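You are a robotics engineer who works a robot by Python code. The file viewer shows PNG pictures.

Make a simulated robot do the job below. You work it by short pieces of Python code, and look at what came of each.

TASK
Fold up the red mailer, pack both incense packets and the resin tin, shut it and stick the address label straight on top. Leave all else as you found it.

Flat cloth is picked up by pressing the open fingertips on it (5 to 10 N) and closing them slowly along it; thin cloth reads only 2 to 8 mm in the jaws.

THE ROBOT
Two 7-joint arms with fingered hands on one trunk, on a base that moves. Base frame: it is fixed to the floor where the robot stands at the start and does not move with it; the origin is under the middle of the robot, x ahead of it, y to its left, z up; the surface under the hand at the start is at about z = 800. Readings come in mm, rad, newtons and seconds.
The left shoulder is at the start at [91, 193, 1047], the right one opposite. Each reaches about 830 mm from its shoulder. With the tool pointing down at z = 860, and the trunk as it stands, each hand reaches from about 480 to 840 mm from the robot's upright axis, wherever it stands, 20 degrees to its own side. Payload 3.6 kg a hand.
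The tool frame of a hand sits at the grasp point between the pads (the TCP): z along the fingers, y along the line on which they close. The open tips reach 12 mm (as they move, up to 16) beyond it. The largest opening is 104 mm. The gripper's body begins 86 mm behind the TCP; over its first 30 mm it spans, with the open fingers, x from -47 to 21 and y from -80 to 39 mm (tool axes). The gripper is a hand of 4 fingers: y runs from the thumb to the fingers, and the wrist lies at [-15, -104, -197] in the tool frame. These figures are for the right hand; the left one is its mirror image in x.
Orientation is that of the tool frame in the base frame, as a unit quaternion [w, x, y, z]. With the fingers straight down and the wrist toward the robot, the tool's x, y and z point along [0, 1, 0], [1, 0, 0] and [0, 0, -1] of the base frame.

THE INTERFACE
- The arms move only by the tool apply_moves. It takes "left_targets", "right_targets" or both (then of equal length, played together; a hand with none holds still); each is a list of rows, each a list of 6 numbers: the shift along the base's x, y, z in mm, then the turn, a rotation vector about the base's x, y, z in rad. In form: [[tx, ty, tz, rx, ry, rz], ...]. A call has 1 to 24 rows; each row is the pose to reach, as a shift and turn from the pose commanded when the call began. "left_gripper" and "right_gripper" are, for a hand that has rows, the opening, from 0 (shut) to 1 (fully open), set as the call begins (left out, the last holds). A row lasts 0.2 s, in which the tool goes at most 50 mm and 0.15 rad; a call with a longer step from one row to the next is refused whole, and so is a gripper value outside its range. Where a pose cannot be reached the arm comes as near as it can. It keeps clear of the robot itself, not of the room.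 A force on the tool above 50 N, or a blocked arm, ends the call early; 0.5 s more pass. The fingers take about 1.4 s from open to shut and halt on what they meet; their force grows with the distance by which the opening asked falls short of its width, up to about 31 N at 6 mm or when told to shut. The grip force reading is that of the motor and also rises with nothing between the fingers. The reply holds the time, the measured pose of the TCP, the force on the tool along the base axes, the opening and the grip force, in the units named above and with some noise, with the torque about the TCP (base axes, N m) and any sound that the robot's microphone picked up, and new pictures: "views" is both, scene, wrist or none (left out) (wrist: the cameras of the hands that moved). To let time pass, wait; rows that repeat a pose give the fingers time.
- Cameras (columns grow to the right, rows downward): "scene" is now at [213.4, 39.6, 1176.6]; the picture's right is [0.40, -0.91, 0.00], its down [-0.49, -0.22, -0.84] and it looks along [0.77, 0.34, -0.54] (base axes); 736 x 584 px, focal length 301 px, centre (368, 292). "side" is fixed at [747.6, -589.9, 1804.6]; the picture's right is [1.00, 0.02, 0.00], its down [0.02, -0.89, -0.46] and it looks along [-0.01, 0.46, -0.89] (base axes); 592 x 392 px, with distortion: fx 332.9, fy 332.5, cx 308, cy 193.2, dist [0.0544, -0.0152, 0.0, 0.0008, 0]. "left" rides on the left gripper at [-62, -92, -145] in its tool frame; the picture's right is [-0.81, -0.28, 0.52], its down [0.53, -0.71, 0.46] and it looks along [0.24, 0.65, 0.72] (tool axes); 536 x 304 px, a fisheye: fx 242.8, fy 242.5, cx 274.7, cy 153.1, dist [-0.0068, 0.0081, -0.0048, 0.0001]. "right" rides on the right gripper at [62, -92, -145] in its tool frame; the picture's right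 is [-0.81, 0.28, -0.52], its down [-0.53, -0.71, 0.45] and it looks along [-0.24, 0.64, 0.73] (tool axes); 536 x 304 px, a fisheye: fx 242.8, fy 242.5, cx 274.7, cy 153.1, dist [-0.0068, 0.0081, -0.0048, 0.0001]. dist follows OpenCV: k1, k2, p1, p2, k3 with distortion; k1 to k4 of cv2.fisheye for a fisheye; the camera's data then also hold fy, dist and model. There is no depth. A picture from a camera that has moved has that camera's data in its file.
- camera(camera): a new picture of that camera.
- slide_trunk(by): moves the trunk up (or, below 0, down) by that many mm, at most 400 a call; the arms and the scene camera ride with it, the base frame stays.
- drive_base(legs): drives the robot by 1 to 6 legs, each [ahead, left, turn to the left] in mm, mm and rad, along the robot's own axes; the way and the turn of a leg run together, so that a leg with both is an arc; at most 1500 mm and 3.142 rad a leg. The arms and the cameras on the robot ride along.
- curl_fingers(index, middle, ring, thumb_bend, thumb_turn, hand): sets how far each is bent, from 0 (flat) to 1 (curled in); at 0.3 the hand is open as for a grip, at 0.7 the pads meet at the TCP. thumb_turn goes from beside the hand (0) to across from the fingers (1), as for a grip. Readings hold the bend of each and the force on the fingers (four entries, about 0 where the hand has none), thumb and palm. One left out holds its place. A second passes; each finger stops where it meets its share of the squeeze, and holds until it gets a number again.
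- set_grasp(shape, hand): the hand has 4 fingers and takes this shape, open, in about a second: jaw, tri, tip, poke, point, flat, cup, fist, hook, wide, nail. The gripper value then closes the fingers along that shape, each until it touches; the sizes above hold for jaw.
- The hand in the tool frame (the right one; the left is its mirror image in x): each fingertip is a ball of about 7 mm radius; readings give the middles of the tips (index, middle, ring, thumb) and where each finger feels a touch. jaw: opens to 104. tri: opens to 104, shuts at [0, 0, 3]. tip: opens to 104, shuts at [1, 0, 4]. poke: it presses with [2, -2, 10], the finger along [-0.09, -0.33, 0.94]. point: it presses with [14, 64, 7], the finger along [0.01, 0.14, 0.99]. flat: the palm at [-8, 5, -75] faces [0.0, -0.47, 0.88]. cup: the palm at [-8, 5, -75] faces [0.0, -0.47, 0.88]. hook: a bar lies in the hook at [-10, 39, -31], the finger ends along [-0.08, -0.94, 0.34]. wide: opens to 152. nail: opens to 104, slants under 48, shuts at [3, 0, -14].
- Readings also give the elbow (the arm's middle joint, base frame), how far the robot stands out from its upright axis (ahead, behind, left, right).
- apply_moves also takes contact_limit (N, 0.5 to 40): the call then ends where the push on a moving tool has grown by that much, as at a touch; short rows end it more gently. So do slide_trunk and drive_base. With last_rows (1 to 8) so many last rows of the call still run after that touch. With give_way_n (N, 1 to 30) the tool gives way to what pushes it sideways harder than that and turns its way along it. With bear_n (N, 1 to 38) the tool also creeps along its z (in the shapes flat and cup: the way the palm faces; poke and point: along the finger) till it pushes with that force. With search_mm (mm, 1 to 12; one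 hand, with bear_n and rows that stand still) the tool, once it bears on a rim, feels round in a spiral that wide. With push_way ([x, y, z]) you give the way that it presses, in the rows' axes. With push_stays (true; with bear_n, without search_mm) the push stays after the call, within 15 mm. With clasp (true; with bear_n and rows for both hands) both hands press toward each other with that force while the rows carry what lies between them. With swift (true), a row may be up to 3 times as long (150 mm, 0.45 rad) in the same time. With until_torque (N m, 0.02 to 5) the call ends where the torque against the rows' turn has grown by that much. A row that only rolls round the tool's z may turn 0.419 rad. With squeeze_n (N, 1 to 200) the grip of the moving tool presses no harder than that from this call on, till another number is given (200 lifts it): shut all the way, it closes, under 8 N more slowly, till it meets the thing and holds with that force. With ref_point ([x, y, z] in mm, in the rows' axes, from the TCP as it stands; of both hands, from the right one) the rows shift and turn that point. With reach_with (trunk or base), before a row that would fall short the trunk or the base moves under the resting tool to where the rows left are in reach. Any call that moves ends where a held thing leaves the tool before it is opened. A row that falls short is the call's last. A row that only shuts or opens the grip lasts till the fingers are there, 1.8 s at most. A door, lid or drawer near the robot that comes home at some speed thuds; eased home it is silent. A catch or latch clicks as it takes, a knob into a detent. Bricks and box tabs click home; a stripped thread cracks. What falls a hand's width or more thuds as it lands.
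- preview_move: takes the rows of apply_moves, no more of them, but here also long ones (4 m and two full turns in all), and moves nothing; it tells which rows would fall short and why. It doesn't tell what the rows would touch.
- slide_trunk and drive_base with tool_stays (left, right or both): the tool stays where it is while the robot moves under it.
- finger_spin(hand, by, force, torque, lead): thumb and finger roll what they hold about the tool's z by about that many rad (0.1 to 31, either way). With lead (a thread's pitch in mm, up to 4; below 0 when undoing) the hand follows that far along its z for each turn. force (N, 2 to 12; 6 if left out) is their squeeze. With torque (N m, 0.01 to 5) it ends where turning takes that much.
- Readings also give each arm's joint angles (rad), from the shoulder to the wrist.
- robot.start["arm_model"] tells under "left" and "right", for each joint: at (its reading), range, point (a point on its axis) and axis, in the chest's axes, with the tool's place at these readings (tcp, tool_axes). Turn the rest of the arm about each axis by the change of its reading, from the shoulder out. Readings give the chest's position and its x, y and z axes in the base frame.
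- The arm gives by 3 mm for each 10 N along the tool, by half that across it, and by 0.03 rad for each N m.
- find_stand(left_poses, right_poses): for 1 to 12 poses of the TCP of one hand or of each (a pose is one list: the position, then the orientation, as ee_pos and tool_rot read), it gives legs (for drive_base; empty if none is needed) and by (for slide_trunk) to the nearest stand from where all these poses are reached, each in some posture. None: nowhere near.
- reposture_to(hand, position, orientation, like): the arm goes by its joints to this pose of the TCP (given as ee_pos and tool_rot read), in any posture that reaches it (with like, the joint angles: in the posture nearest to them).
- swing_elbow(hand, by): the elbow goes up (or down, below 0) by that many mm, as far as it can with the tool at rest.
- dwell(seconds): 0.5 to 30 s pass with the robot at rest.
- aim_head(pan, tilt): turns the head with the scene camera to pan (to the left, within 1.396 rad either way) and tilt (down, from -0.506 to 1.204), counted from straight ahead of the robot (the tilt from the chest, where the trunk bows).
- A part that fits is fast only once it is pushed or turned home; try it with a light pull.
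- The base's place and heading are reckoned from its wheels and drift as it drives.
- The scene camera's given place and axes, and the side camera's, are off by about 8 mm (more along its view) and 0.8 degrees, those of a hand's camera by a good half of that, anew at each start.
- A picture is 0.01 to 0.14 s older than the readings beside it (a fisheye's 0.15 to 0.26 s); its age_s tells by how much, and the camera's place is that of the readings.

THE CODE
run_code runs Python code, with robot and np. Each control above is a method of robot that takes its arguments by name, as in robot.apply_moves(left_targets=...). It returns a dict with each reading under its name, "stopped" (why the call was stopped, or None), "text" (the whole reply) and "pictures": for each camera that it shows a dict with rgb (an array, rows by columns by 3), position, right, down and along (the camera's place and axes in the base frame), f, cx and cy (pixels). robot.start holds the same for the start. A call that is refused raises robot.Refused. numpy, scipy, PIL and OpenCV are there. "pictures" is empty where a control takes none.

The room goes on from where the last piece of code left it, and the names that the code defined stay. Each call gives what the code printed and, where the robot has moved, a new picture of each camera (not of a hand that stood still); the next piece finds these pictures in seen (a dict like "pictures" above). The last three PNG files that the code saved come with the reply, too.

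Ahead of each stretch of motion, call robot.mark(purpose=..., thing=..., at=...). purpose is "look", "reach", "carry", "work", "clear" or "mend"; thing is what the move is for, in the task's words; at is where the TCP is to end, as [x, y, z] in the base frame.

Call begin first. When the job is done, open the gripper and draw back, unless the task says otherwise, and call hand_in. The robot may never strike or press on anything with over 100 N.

Request:
begin()

```text
The code runs in /workdir/runs/start0.
time: 0.0
left_ee_pos: [422.6, 262.2, 1005.2]
left_tool_rot: [0.0, 0.706, 0.708, 0.0]
left_contact_force: [-0.6, 0.3, -0.1]
left_wrist_torque: [0.02, 0.02, -0.03]
left_finger_gap: 103.5
left_gripper_force: 0.1
left_shape: jaw
left_bend: [0.3, 0.3, 0.3, 0.3, 0.97]
left_finger forces: [0.0, 0.0, 0.1, 0.0, 0.0, 0.0]
left_fingertips: [[-5.9, 58.3, 2.7], [10.8, 59.0, 3.7], [27.8, 60.3, -0.2], [0.1, -59.0, 2.3]]
left_joint angles: [1.672, 1.08, -0.265, 2.342, 1.36, -2.009, 0.89]
left_elbow: [238.3, 462.7, 994.1]
right_ee_pos: [489.3, -131.0, 1042.6]
right_tool_rot: [0.001, 0.708, 0.707, 0.0]
right_contact_force: [-0.3, -0.9, 1.3]
right_wrist_torque: [0.02, -0.03, 0.01]
right_finger_gap: 103.4
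right_gripper_force: 0.1
right_shape: jaw
right_bend: [0.3, 0.3, 0.3, 0.3, 0.97]
right_finger forces: [0.0, 0.0, 0.0, 0.0, 0.0, 0.1]
right_fingertips: [[6.2, 58.9, 2.9], [-10.0, 59.2, 4.2], [-28.2, 59.8, 0.8], [-0.2, -59.2, 2.1]]
right_joint angles: [2.199, 0.695, -0.869, 2.079, -1.895, 2.005, -2.002]
right_elbow: [346.9, -374.2, 1069.7]
trunk travel left (down, up): [-275.0, 261.0]
robot x, y, heading: [2.4, 1.0, 0.002]
stands out: [566.0, 288.0, 543.0, 450.0]
chest position: [74.8, -0.2, 1059.2]
chest axes: [[0.8142, 0.0, -0.5806], [0.0, 1.0, 0.0], [0.5806, 0.0, 0.8142]]
head pan, tilt: [0.415, 0.572]
at 0 s; pictures: scene, right, left, side
```

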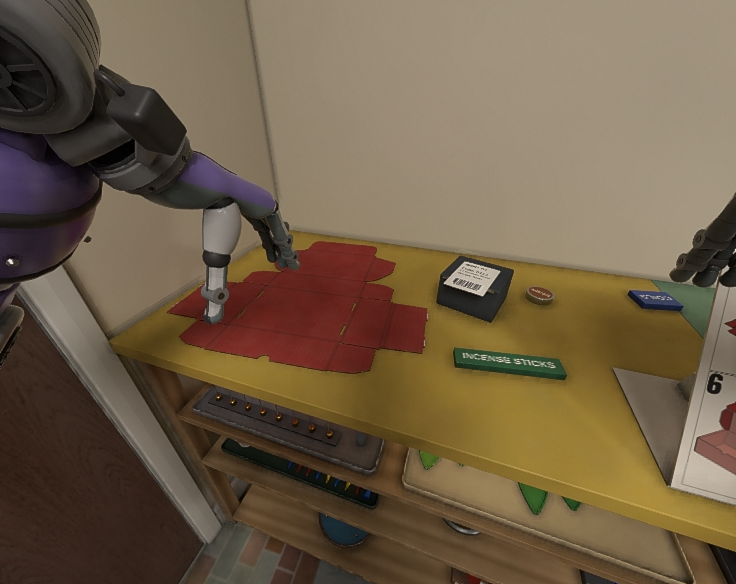

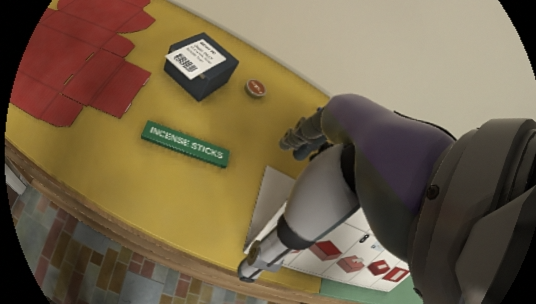

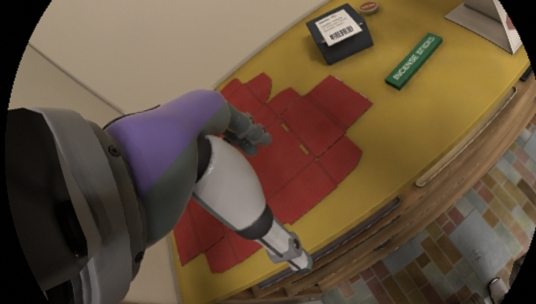

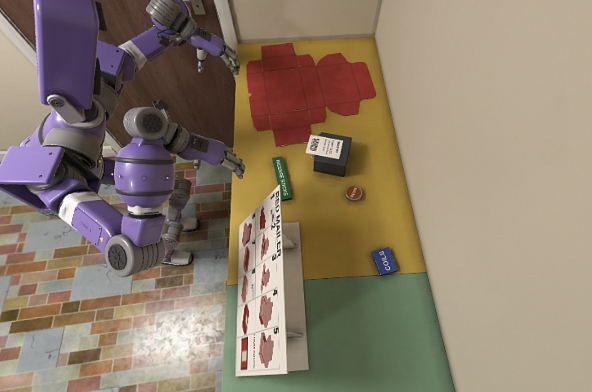

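```python
from PIL import Image
import cv2, os
print(os.getcwd())
print(robot.start.keys())
P=robot.start['pictures']
for k,v in P.items():
    print(k,{a:(b if a!='rgb' else b.shape) for a,b in v.items()})
print(robot.start['arm_model'])
def up(img,box,s,name):
    im=Image.fromarray(img).crop(box); im=im.resize((int(im.width*s),int(im.height*s)),Image.LANCZOS); im.save(name)
up(P['scene']['rgb'],(150,220,450,400),4,'a.png')
up(P['side']['rgb'],(220,20,420,220),5,'b.png')
up(P['side']['rgb'],(220,170,340,392),5,'c.png')
```

```text
/workdir/runs/start0
dict_keys(['stopped', 'text', 'time', 'left_ee_pos', 'left_tool_rot', 'left_contact_force', 'left_wrist_torque', 'left_finger_gap', 'left_gripper_force', 'left_shape', 'left_bend', 'left_finger forces', 'left_fingertips', 'left_joint angles', 'left_elbow', 'right_ee_pos', 'right_tool_rot', 'right_contact_force', 'right_wrist_torque', 'right_finger_gap', 'right_gripper_force', 'right_shape', 'right_bend', 'right_finger forces', 'right_fingertips', 'right_joint angles', 'right_elbow', 'trunk travel left (down, up)', 'robot x, y, heading', 'stands out', 'chest position', 'chest axes', 'head pan, tilt', 'pictures', 'arm_model'])
scene {'position': array([ 213.4,   39.6, 1176.6]), 'right': array([ 0.4039, -0.9148,  0.    ]), 'down': array([-0.495 , -0.2185, -0.841 ]), 'along': array([ 0.7693,  0.3397, -0.5411]), 'f': 301.1, 'cx': 368.0, 'cy': 292.0, 'age_s': 0.018, 'rgb': (584, 736, 3)}
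right {'position': array([ 398.1,  -68.8, 1187.2]), 'right': array([ 0.2729, -0.8111,  0.5176]), 'down': array([-0.7138, -0.5313, -0.4563]), 'along': array([ 0.645 , -0.2449, -0.7238]), 'f': 242.8, 'cx': 274.7, 'cy': 153.1, 'fy': 242.5, 'dist': array([-0.0068,  0.0081, -0.0048,  0.0001]), 'model': 'fisheye', 'age_s': 0.235, 'rgb': (304, 536, 3)}
left {'position': array([ 332. ,  199.6, 1148.4]), 'right': array([-0.2752, -0.8109, -0.5165]), 'down': array([-0.7145,  0.5319, -0.4545]), 'along': array([ 0.6432,  0.2439, -0.7258]), 'f': 242.8, 'cx': 274.7, 'cy': 153.1, 'fy': 242.5, 'dist': array([-0.0068,  0.0081, -0.0048,  0.0001]), 'model': 'fisheye', 'age_s': 0.196, 'rgb': (304, 536, 3)}
side {'position': array([ 747.6, -589.9, 1804.6]), 'right': array([0.9998, 0.0193, 0.    ]), 'down': array([ 0.0172, -0.8883, -0.459 ]), 'along': array([-0.0089,  0.4589, -0.8884]), 'f': 332.9, 'cx': 308.0, 'cy': 193.2, 'fy': 332.5, 'dist': array([ 0.0544, -0.0152,  0.    ,  0.0008,  0.    ]), 'model': 'radial', 'age_s': 0.073, 'rgb': (392, 592, 3)}
{'left': {'at': [1.67272, 1.08088, -0.26564, 2.34223, 1.35909, -2.00818, 0.89082], 'range': [[-1.15192, 2.96706], [-0.40143, 2.56563], [-2.56563, 2.56563], [0.03491, 2.51327], [-2.86234, 2.86234], [-2.00713, 2.00713], [-3.00197, 3.00197]], 'point': [[20.0, 124.6, 0.0], [20.0, 192.6, 0.0], [63.8, 275.2, 4.5], [169.9, 464.3, 43.6], [161.0, 415.4, 126.5], [115.7, 277.6, 258.1], [168.1, 277.6, 241.4]], 'axis': [[0.0, -1.0, 0.0], [-0.1017, 0.0, 0.9948], [-0.468, -0.8824, -0.0478], [0.8738, -0.454, -0.1745], [0.2315, 0.7037, -0.6717], [-0.2346, -0.6297, -0.7406], [-0.9533, -0.0001, 0.302]], 'slides': [False, False, False, False, False, False, False], 'tcp': [315.1, 262.6, 157.9], 'tool_axes': [[-0.0004, 1.0, -0.0011], [0.8149, 0.001, 0.5796], [0.5796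, -0.0006, -0.8149]]}, 'right': {'at': [2.19964, 0.69412, -0.86917, 2.07886, -1.89473, 2.00608, -2.00119], 'range': [[-1.15192, 2.96706], [-0.40143, 2.56563], [-2.56563, 2.56563], [0.03491, 2.51327], [-2.86234, 2.86234], [-2.00713, 2.00713], [-3.00197, 3.00197]], 'point': [[20.0, -124.6, 0.0], [20.0, -192.6, 0.0], [78.2, -252.5, 42.3], [214.4, -375.1, 164.7], [203.8, -307.1, 232.6], [147.2, -145.7, 328.0], [199.7, -145.7, 311.5]], 'axis': [[0.0, -1.0, 0.0], [0.5883, 0.0, -0.8087], [0.6216, -0.6397, 0.4521], [-0.7832, -0.4961, 0.3747], [-0.2889, 0.8241, 0.4872], [-0.2727, 0.417, -0.867], [0.9539, 0.0, -0.3]], 'slides': [False, False, False, False, False, False, False], 'tcp': [346.9, -130.7, 228.2], 'tool_axes': [[-0.0001, 1.0, -0.0002], [0.8137, 0.0002, 0.5813], [0.5813, -0.0001, -0.8137]]}}
at 0 s; pictures: a.png, b.png, c.png
```

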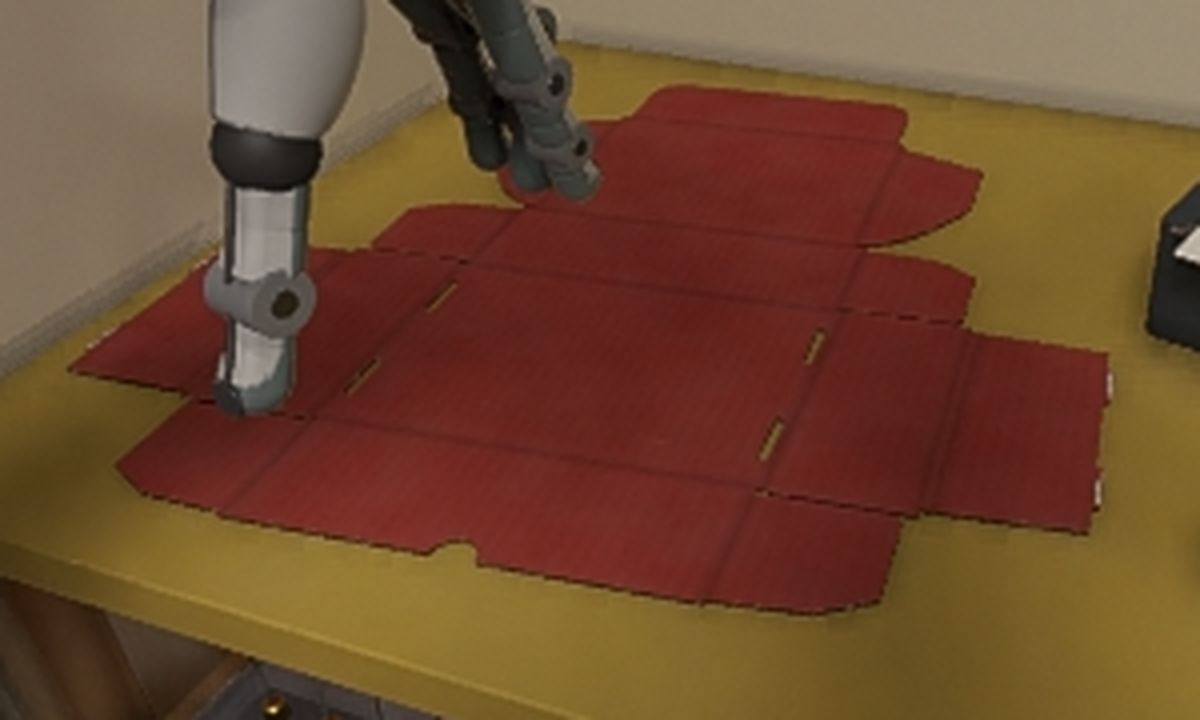

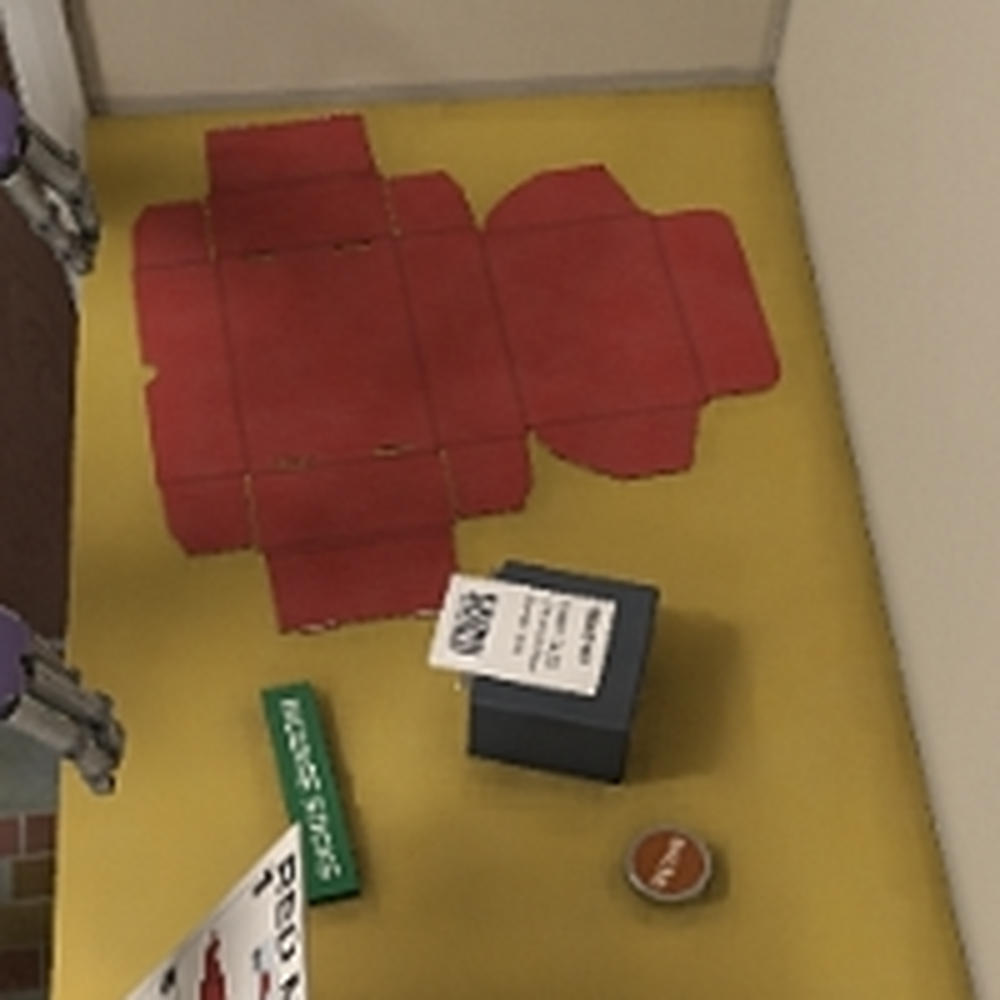

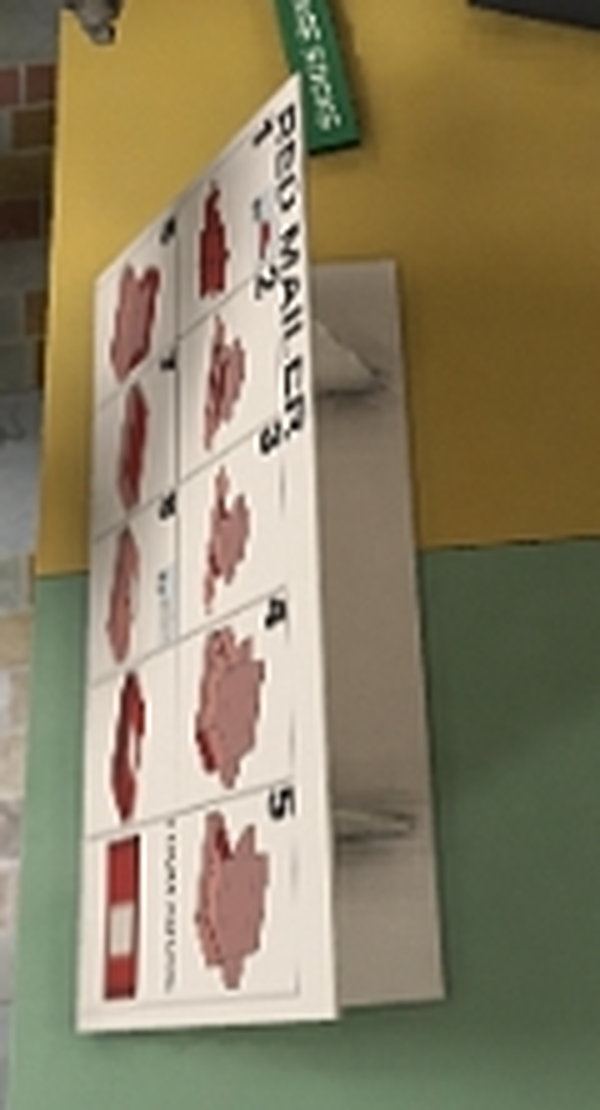

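```python
robot.mark(purpose="look", thing="red mailer instruction card", at=[489,-131,1043])
r=robot.aim_head(pan=-0.75, tilt=0.0)
print(r['text'])
S=r['pictures']['scene']
print({a:b for a,b in S.items() if a!='rgb'})
```

```text
time: 1.8
left_ee_pos: [422.6, 262.2, 1005.2]
left_tool_rot: [0.0, 0.706, 0.708, 0.0]
left_contact_force: [0.1, 0.0, 0.9]
left_wrist_torque: [0.0, 0.0, 0.0]
left_finger_gap: 103.5
left_gripper_force: 0.1
left_shape: jaw
left_bend: [0.3, 0.3, 0.3, 0.3, 0.97]
left_finger forces: [0.0, 0.1, 0.0, 0.0, 0.0, 0.1]
left_fingertips: [[-5.9, 58.3, 2.7], [10.8, 59.0, 3.7], [27.8, 60.3, -0.2], [0.1, -59.0, 2.3]]
left_joint angles: [1.672, 1.08, -0.265, 2.342, 1.36, -2.009, 0.89]
left_elbow: [238.3, 462.7, 994.1]
right_ee_pos: [489.3, -131.0, 1042.6]
right_tool_rot: [0.001, 0.708, 0.707, 0.0]
right_contact_force: [0.6, -0.3, -0.2]
right_wrist_torque: [0.02, 0.0, -0.01]
right_finger_gap: 103.4
right_gripper_force: 0.0
right_shape: jaw
right_bend: [0.3, 0.3, 0.3, 0.3, 0.97]
right_finger forces: [0.0, 0.1, 0.0, 0.0, 0.0, 0.0]
right_fingertips: [[6.2, 58.9, 2.9], [-10.0, 59.2, 4.2], [-28.2, 59.8, 0.8], [-0.2, -59.2, 2.1]]
right_joint angles: [2.199, 0.695, -0.869, 2.079, -1.895, 2.005, -2.002]
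right_elbow: [346.9, -374.2, 1069.7]
trunk travel left (down, up): [-275.0, 261.0]
robot x, y, heading: [2.4, 1.0, 0.002]
stands out: [566.0, 288.0, 542.0, 450.0]
chest position: [74.8, -0.2, 1059.2]
chest axes: [[0.8142, 0.0, -0.5806], [0.0, 1.0, 0.0], [0.5806, 0.0, 0.8142]]
head pan, tilt: [-0.749, -0.002]
{'position': array([ 197.2,  -68.5, 1235.1]), 'right': array([-0.6813, -0.732 ,  0.    ]), 'down': array([ 8.e-04, -7.e-04, -1.e+00]), 'along': array([ 0.732 , -0.6813,  0.0011]), 'f': 301.1, 'cx': 368.0, 'cy': 292.0, 'age_s': 0.035}
at 2 s; pictures: scene, side
```

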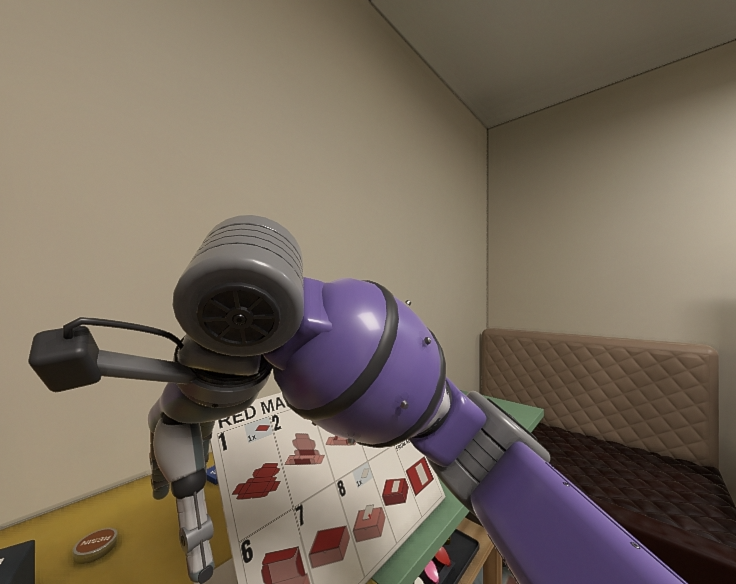

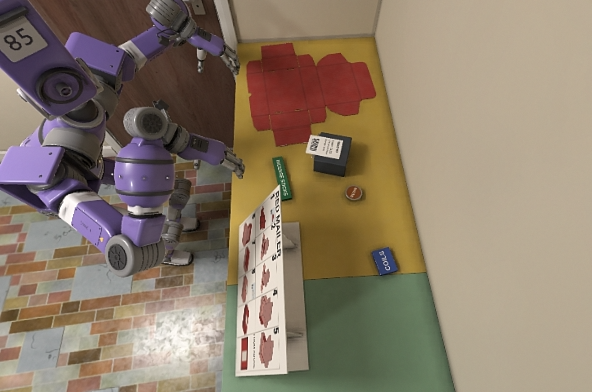

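```python
up(S['rgb'],(190,380,470,584),4,'a.png')
r=robot.aim_head(pan=-0.75, tilt=0.75)
S2=r['pictures']['scene']
print({a:b for a,b in S2.items() if a!='rgb'})
```

```text
{'position': array([ 189.9,  -61.7, 1159.6]), 'right': array([-0.6814, -0.7319,  0.    ]), 'down': array([-0.5   ,  0.4655, -0.7303]), 'along': array([ 0.5345, -0.4976, -0.6832]), 'f': 301.1, 'cx': 368.0, 'cy': 292.0, 'age_s': 0.039}
at 3 s; pictures: scene, side, a.png
```

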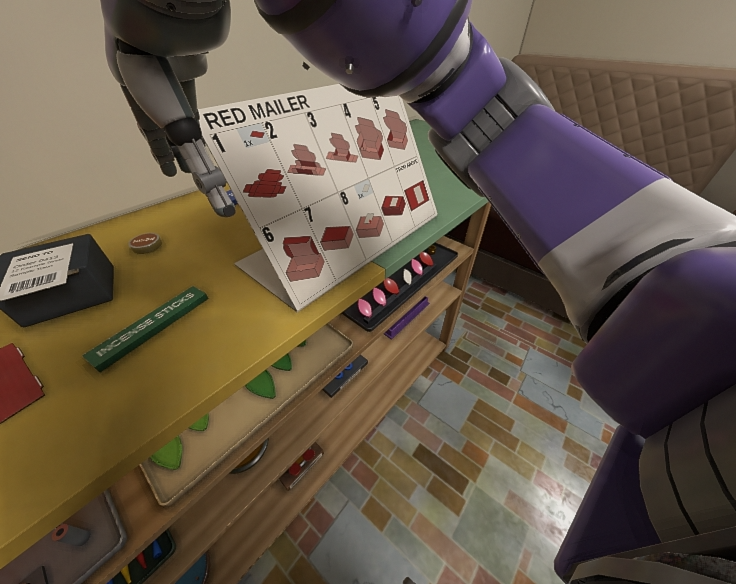

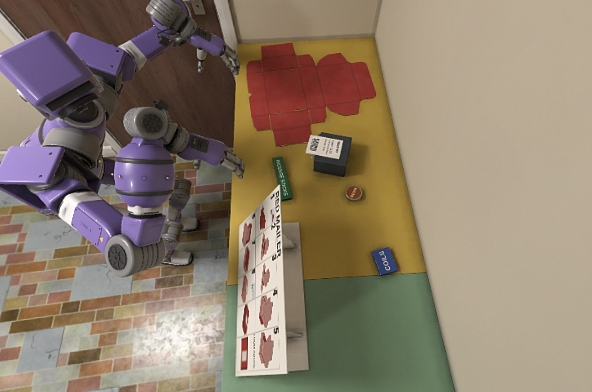

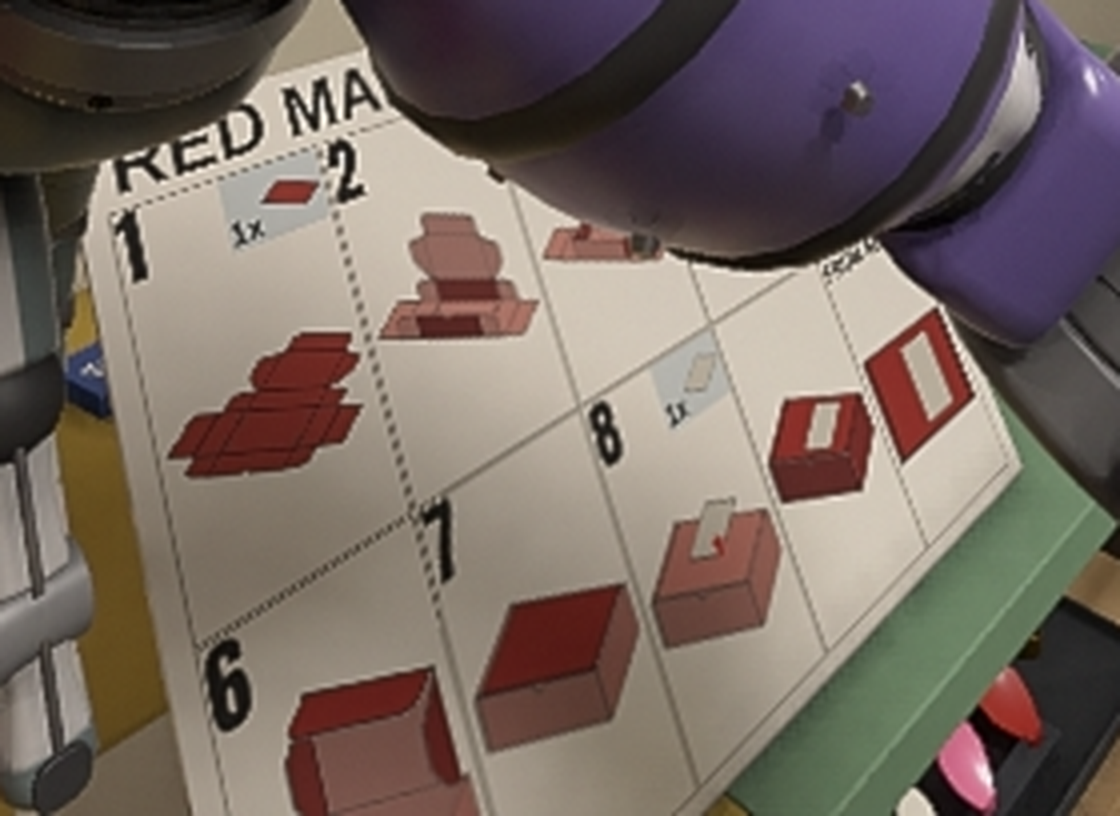

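```python
def avg(cam,n=8):
    L=[robot.camera(camera=cam)['pictures'][cam] for _ in range(n)]
    c=dict(L[-1]); c['rgb']=np.mean([l['rgb'].astype(np.float32) for l in L],0).round().astype(np.uint8)
    return c
S2=avg('scene')
src=np.float32([[198,110],[399,79],[438,215],[298,310]])
dst=np.float32([[0,0],[1500,0],[1500,900],[0,900]])
H=cv2.getPerspectiveTransform(src,dst)
Image.fromarray(cv2.warpPerspective(S2['rgb'],H,(1500,900),flags=cv2.INTER_CUBIC)).save('a.png')
up(S2['rgb'],(190,70,450,320),5,'b.png')
SD=avg('side')
```

```text
at 3 s; pictures: a.png, b.png
```

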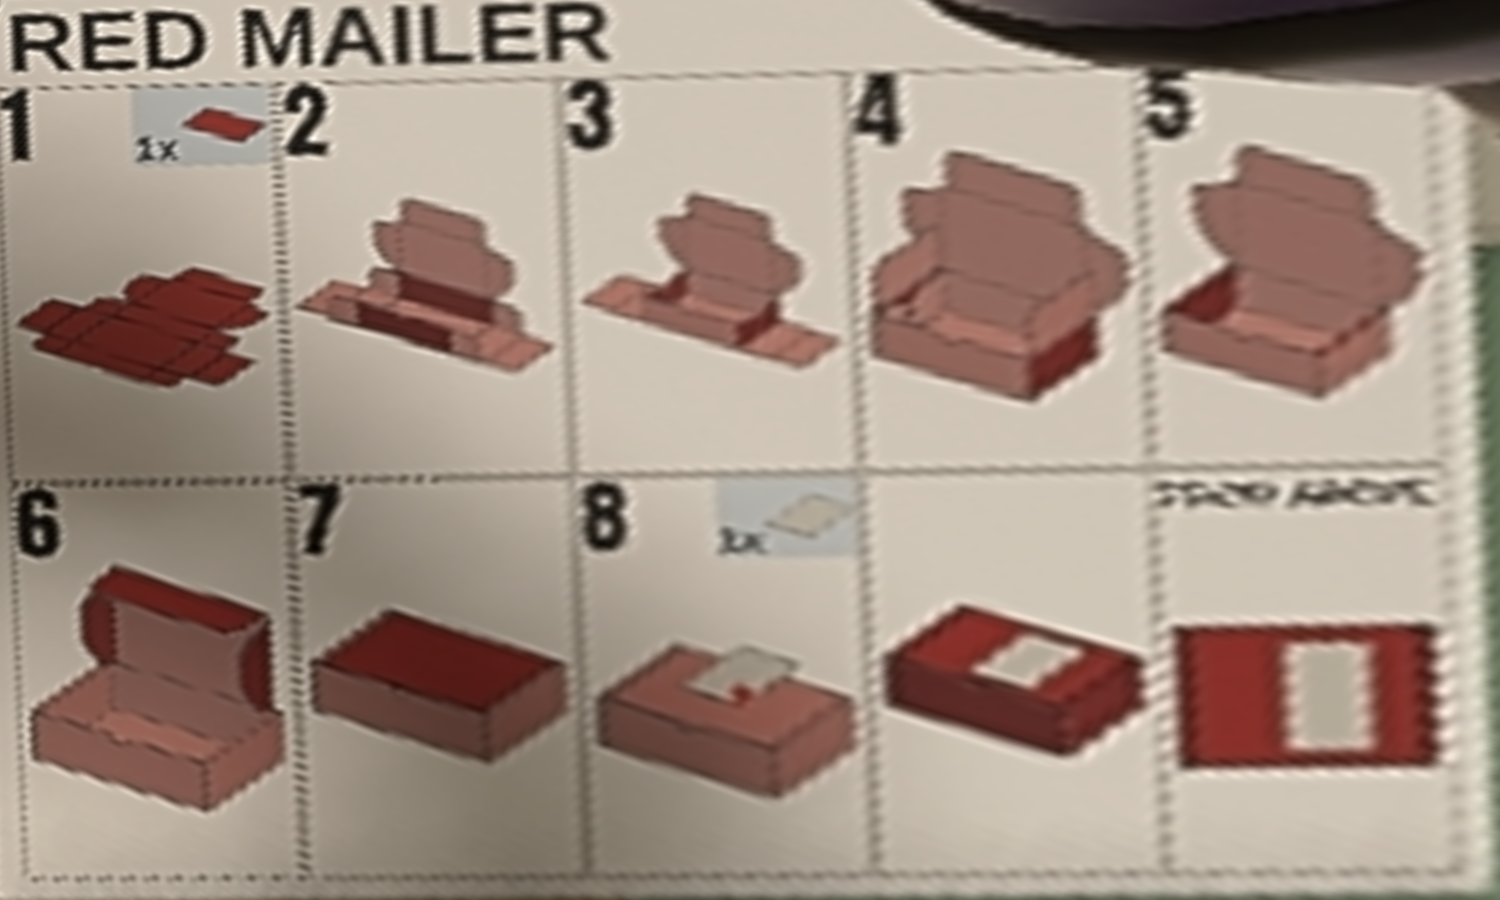

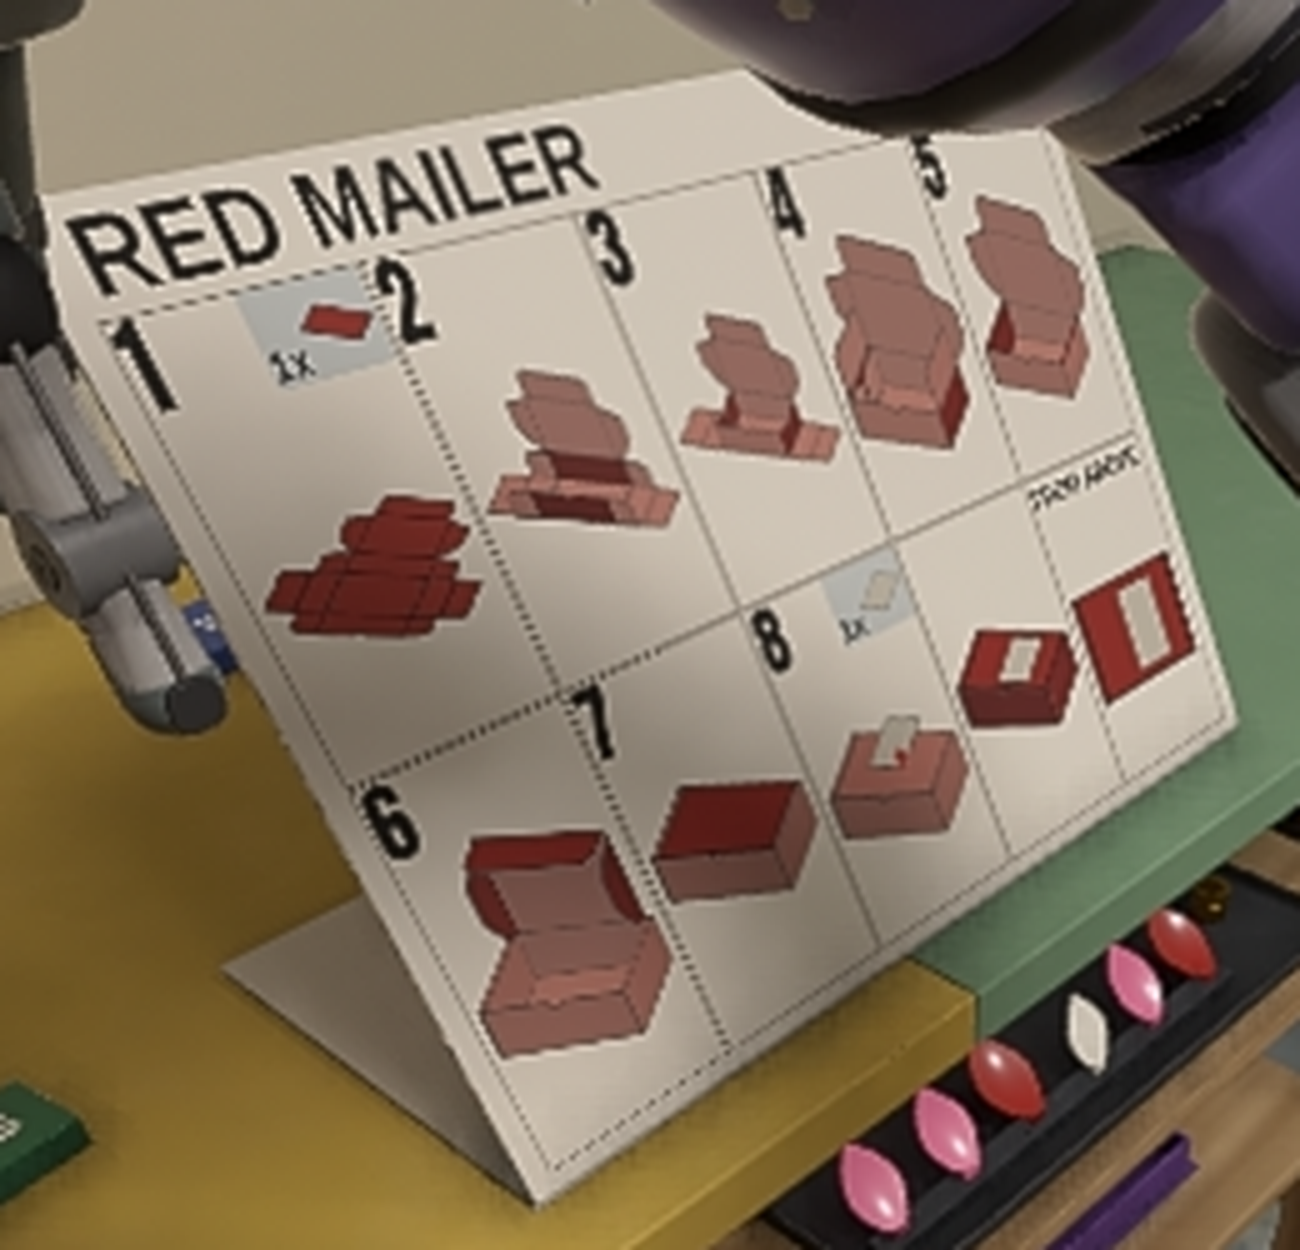

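```python
def proj(c,Pw):
    Pw=np.asarray(Pw,float); d=Pw-c['position']
    X=d@c['right'];Y=d@c['down'];Z=d@c['along']
    fy=c.get('fy',c['f']); m=c.get('model')
    if m=='fisheye':
        r=np.hypot(X,Y); th=np.arctan2(r,Z); k=c['dist']
        td=th*(1+k[0]*th**2+k[1]*th**4+k[2]*th**6+k[3]*th**8)
        s=td/np.maximum(r,1e-9); return np.stack([c['f']*X*s+c['cx'],fy*Y*s+c['cy']],-1)
    x=X/Z;y=Y/Z
    if m=='radial':
        k1,k2,p1,p2,k3=c['dist']; r2=x*x+y*y; g=1+k1*r2+k2*r2**2+k3*r2**3
        x,y=x*g+2*p1*x*y+p2*(r2+2*x*x), y*g+p1*(r2+2*y*y)+2*p2*x*y
    return np.stack([c['f']*x+c['cx'],fy*y+c['cy']],-1)
def ray(c,u,v):
    fy=c.get('fy',c['f']); m=c.get('model')
    K=np.array([[c['f'],0,c['cx']],[0,fy,c['cy']],[0,0,1]])
    if m=='fisheye':
        xd=(u-c['cx'])/c['f']; yd=(v-c['cy'])/fy; td=np.hypot(xd,yd); th=td; k=c['dist']
        for _ in range(20): th=td/(1+k[0]*th**2+k[1]*th**4+k[2]*th**6+k[3]*th**8)
        s=np.sin(th)/max(td,1e-9); d=xd*s*c['right']+yd*s*c['down']+np.cos(th)*c['along']
    else:
        if m=='radial': x,y=cv2.undistortPoints(np.array([[[u,v]]],float),K,np.array(c['dist']))[0,0]
        else: x=(u-c['cx'])/c['f']; y=(v-c['cy'])/fy
        d=x*c['right']+y*c['down']+c['along']
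    return d/np.linalg.norm(d)
def hit(c,u,v,z=800):
    d=ray(c,u,v); return c['position']+d*(z-c['position'][2])/d[2]
def tri(obs):
    A=np.zeros((3,3));b=np.zeros(3)
    for c,u,v in obs:
        d=ray(c,u,v);M=np.eye(3)-np.outer(d,d);A+=M;b+=M@c['position']
    p=np.linalg.solve(A,b)
    return p,[round(float(np.linalg.norm(np.cross(p-c['position'],ray(c,u,v)))),1) for c,u,v in obs]
from PIL import ImageDraw
def ortho(c,xr,yr,z=800,s=2,name=None,grid=50):
    xs=np.arange(xr[1],xr[0],-1/s); ys=np.arange(yr[1],yr[0],-1/s)
    X,Y=np.meshgrid(xs,ys,indexing='ij')
    uv=proj(c,np.stack([X,Y,np.full_like(X,z)],-1)).astype(np.float32)
    im=cv2.remap(c['rgb'],uv[...,0],uv[...,1],cv2.INTER_CUBIC)
    I=Image.fromarray(im); D=ImageDraw.Draw(I)
    if grid:
        for x in range(int(np.ceil(xr[0]/grid))*grid,int(xr[1])+1,grid):
            for y in range(int(np.ceil(yr[0]/grid))*grid,int(yr[1])+1,grid):
                u=(yr[1]-y)*s;v=(xr[1]-x)*s
                D.line([u-3,v,u+3,v],fill=(0,255,255));D.line([u,v-3,u,v+3],fill=(0,255,255))
            D.text((2,(xr[1]-x)*s),str(x),fill=(255,255,255))
        for y in range(int(np.ceil(yr[0]/grid))*grid,int(yr[1])+1,grid):
            D.text(((yr[1]-y)*s,2),str(y),fill=(255,255,255))
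    if name: I.save(name)
    return im
S0=P['scene']
ortho(S0,(450,1100),(100,800),name='a.png');ortho(SD,(450,1100),(100,800),name='b.png');
ortho(SD,(400,1200),(-700,900),s=0.9,name='c.png',grid=100);
```

```text
at 3 s; pictures: a.png, b.png, c.png
```

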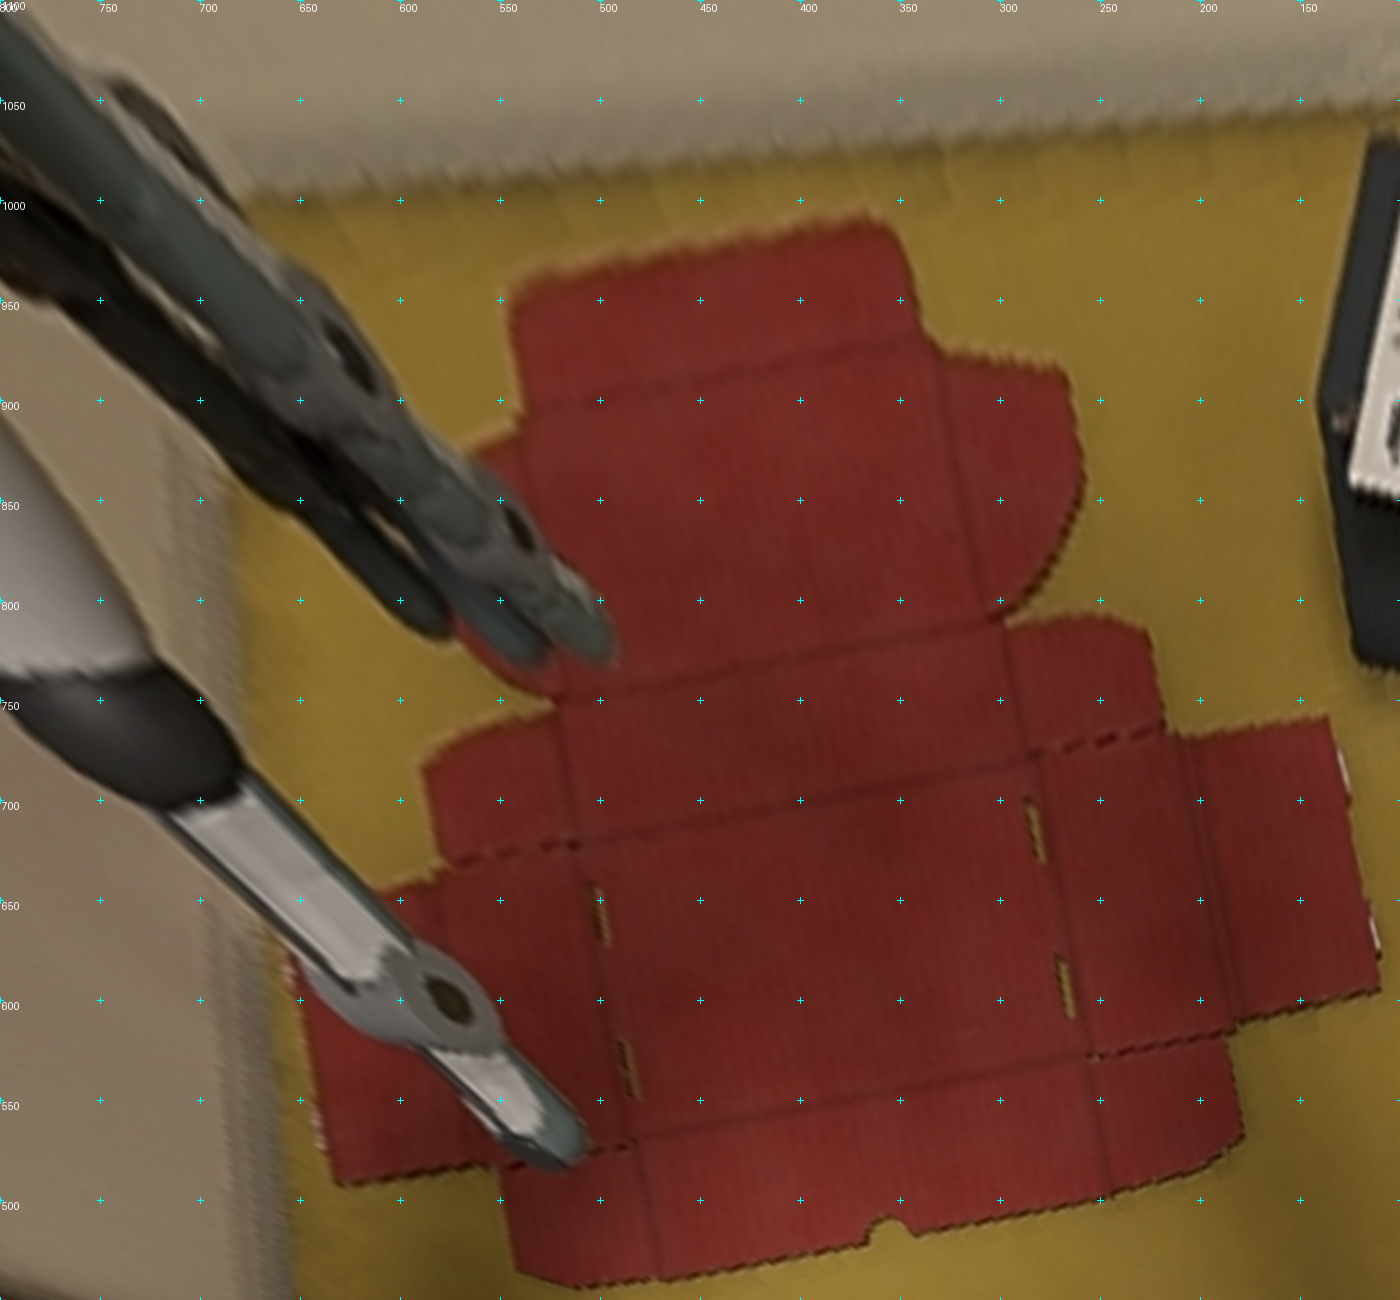

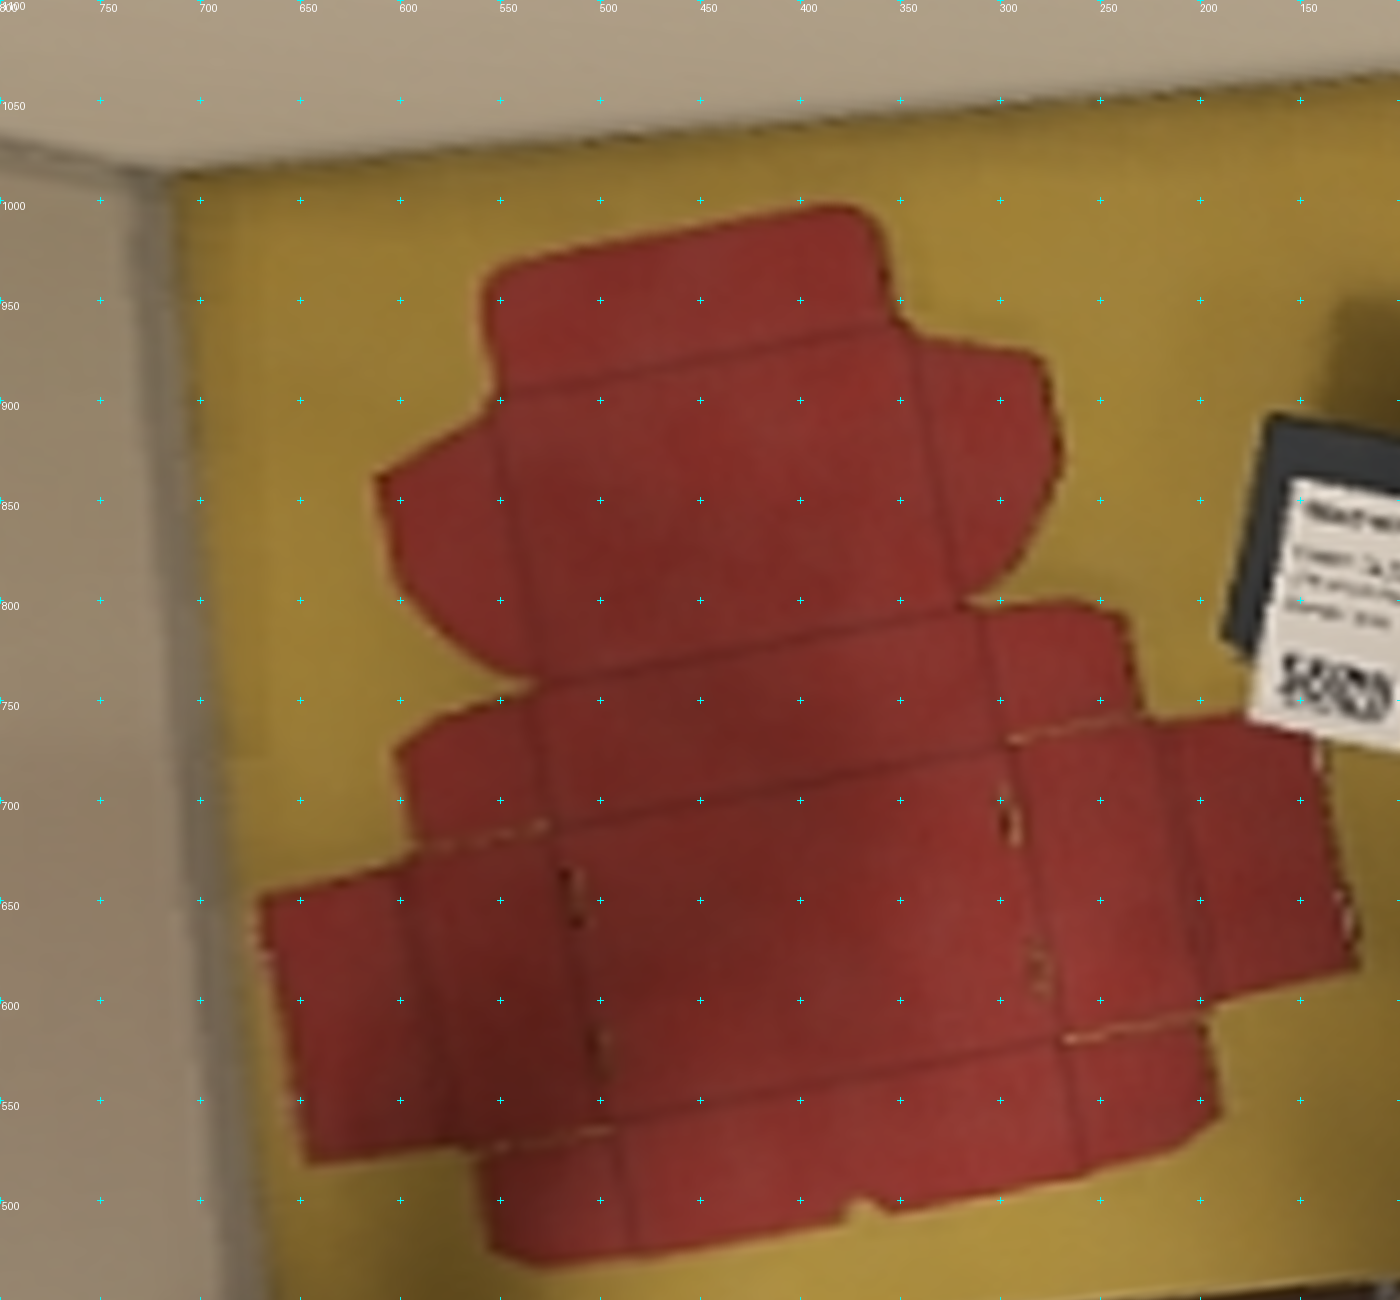

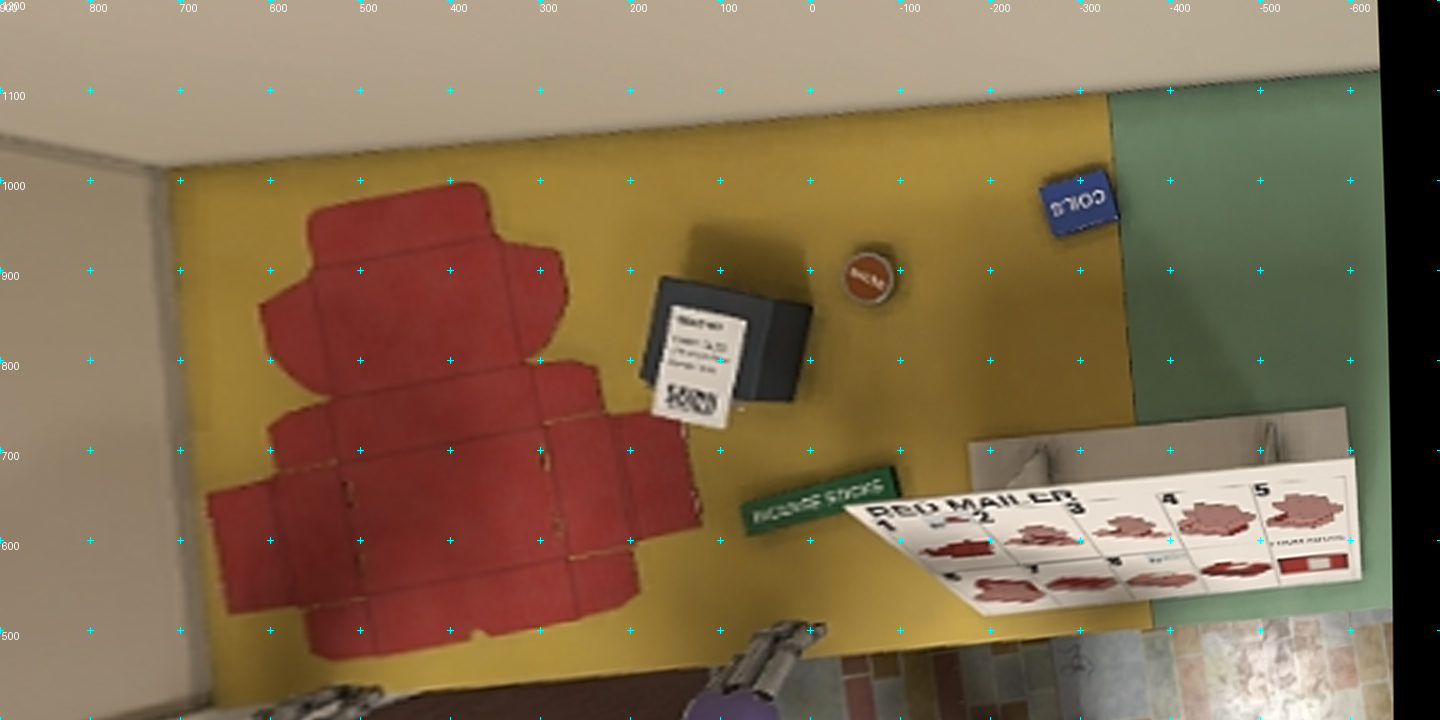

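```python
from scipy.spatial.transform import Rotation as Rot, Slerp
LC=avg('left'); RC=avg('right')
ortho(LC,(450,1000),(-100,600),name='a.png');ortho(RC,(450,1000),(-100,600),name='b.png');
# card corners
print('card BL',hit(S2,298,310),hit(SD,238,272))
print('card TL',tri([(S2,198,110),(SD,279.5,184.5)]))
print('block top FR',tri([(S0,494,297.5),(SD,346,166)]))
def Q(R): 
    q=Rot.from_matrix(R).as_quat(); return [q[3],q[0],q[1],q[2]]
def RQ(q): return Rot.from_quat([q[1],q[2],q[3],q[0]]).as_matrix()
R0=np.array([[0,1,0],[1,0,0],[0,0,-1.]])
def Rz(a): return Rot.from_euler('z',a,degrees=True).as_matrix()
def ori(yaw,tilt=0,lean=0):
    # yaw: heading of tool y; tilt>0: fingers swing toward that heading; lean>0: fingers swing to the left of it
    return Rz(yaw)@Rot.from_euler('y',-tilt,degrees=True).as_matrix()@Rot.from_euler('x',lean,degrees=True).as_matrix()@R0
print(robot.find_stand(left_poses=[[630,430,810]+Q(ori(-30))],right_poses=[[510,310,810]+Q(ori(25,15)),[835,271,810]+Q(ori(64,15))]))
print(robot.preview_move(left_targets=[[200,170,-190,0,0,-0.5]]))
Image.fromarray(np.hstack([cv2.resize(LC['rgb'][90:290,200:340],None,fx=5,fy=5,interpolation=cv2.INTER_CUBIC),cv2.resize(RC['rgb'][90:290,220:360],None,fx=5,fy=5,interpolation=cv2.INTER_CUBIC)])).save('c.png')
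```

```text
card BL [ 517.91835839 -209.93128945  800.        ] [ 531.76719143 -342.57072071  800.        ]
card TL (array([ 665.52531109, -196.10104038, 1069.63839632]), [8.5, 8.5])
block top FR (array([862.58461578,  20.46872935, 800.76344622]), [17.4, 17.4])
{'stopped': None, 'text': 'legs: [[150.0, 75.0, 0.0], [0.0, 0.0, 0.524]]\nby: -100.0', 'legs': [[150.0, 75.0, 0.0], [0.0, 0.0, 0.524]], 'by': -100.0, 'pictures': {}}
{'stopped': None, 'text': 'every row is in reach\nleft fingertips at the last pose, as now bent (base frame): [[671.0, 400.0, 811.0], [680.0, 414.0, 810.0], [689.0, 428.0, 814.0], [571.0, 461.0, 812.0]]', 'every row is in reach': '', 'left fingertips at the last pose, as now bent (base frame)': [[671.0, 400.0, 811.0], [680.0, 414.0, 810.0], [689.0, 428.0, 814.0], [571.0, 461.0, 812.0]], 'pictures': {}}
at 3 s; pictures: scene, side, a.png, b.png, c.png
```

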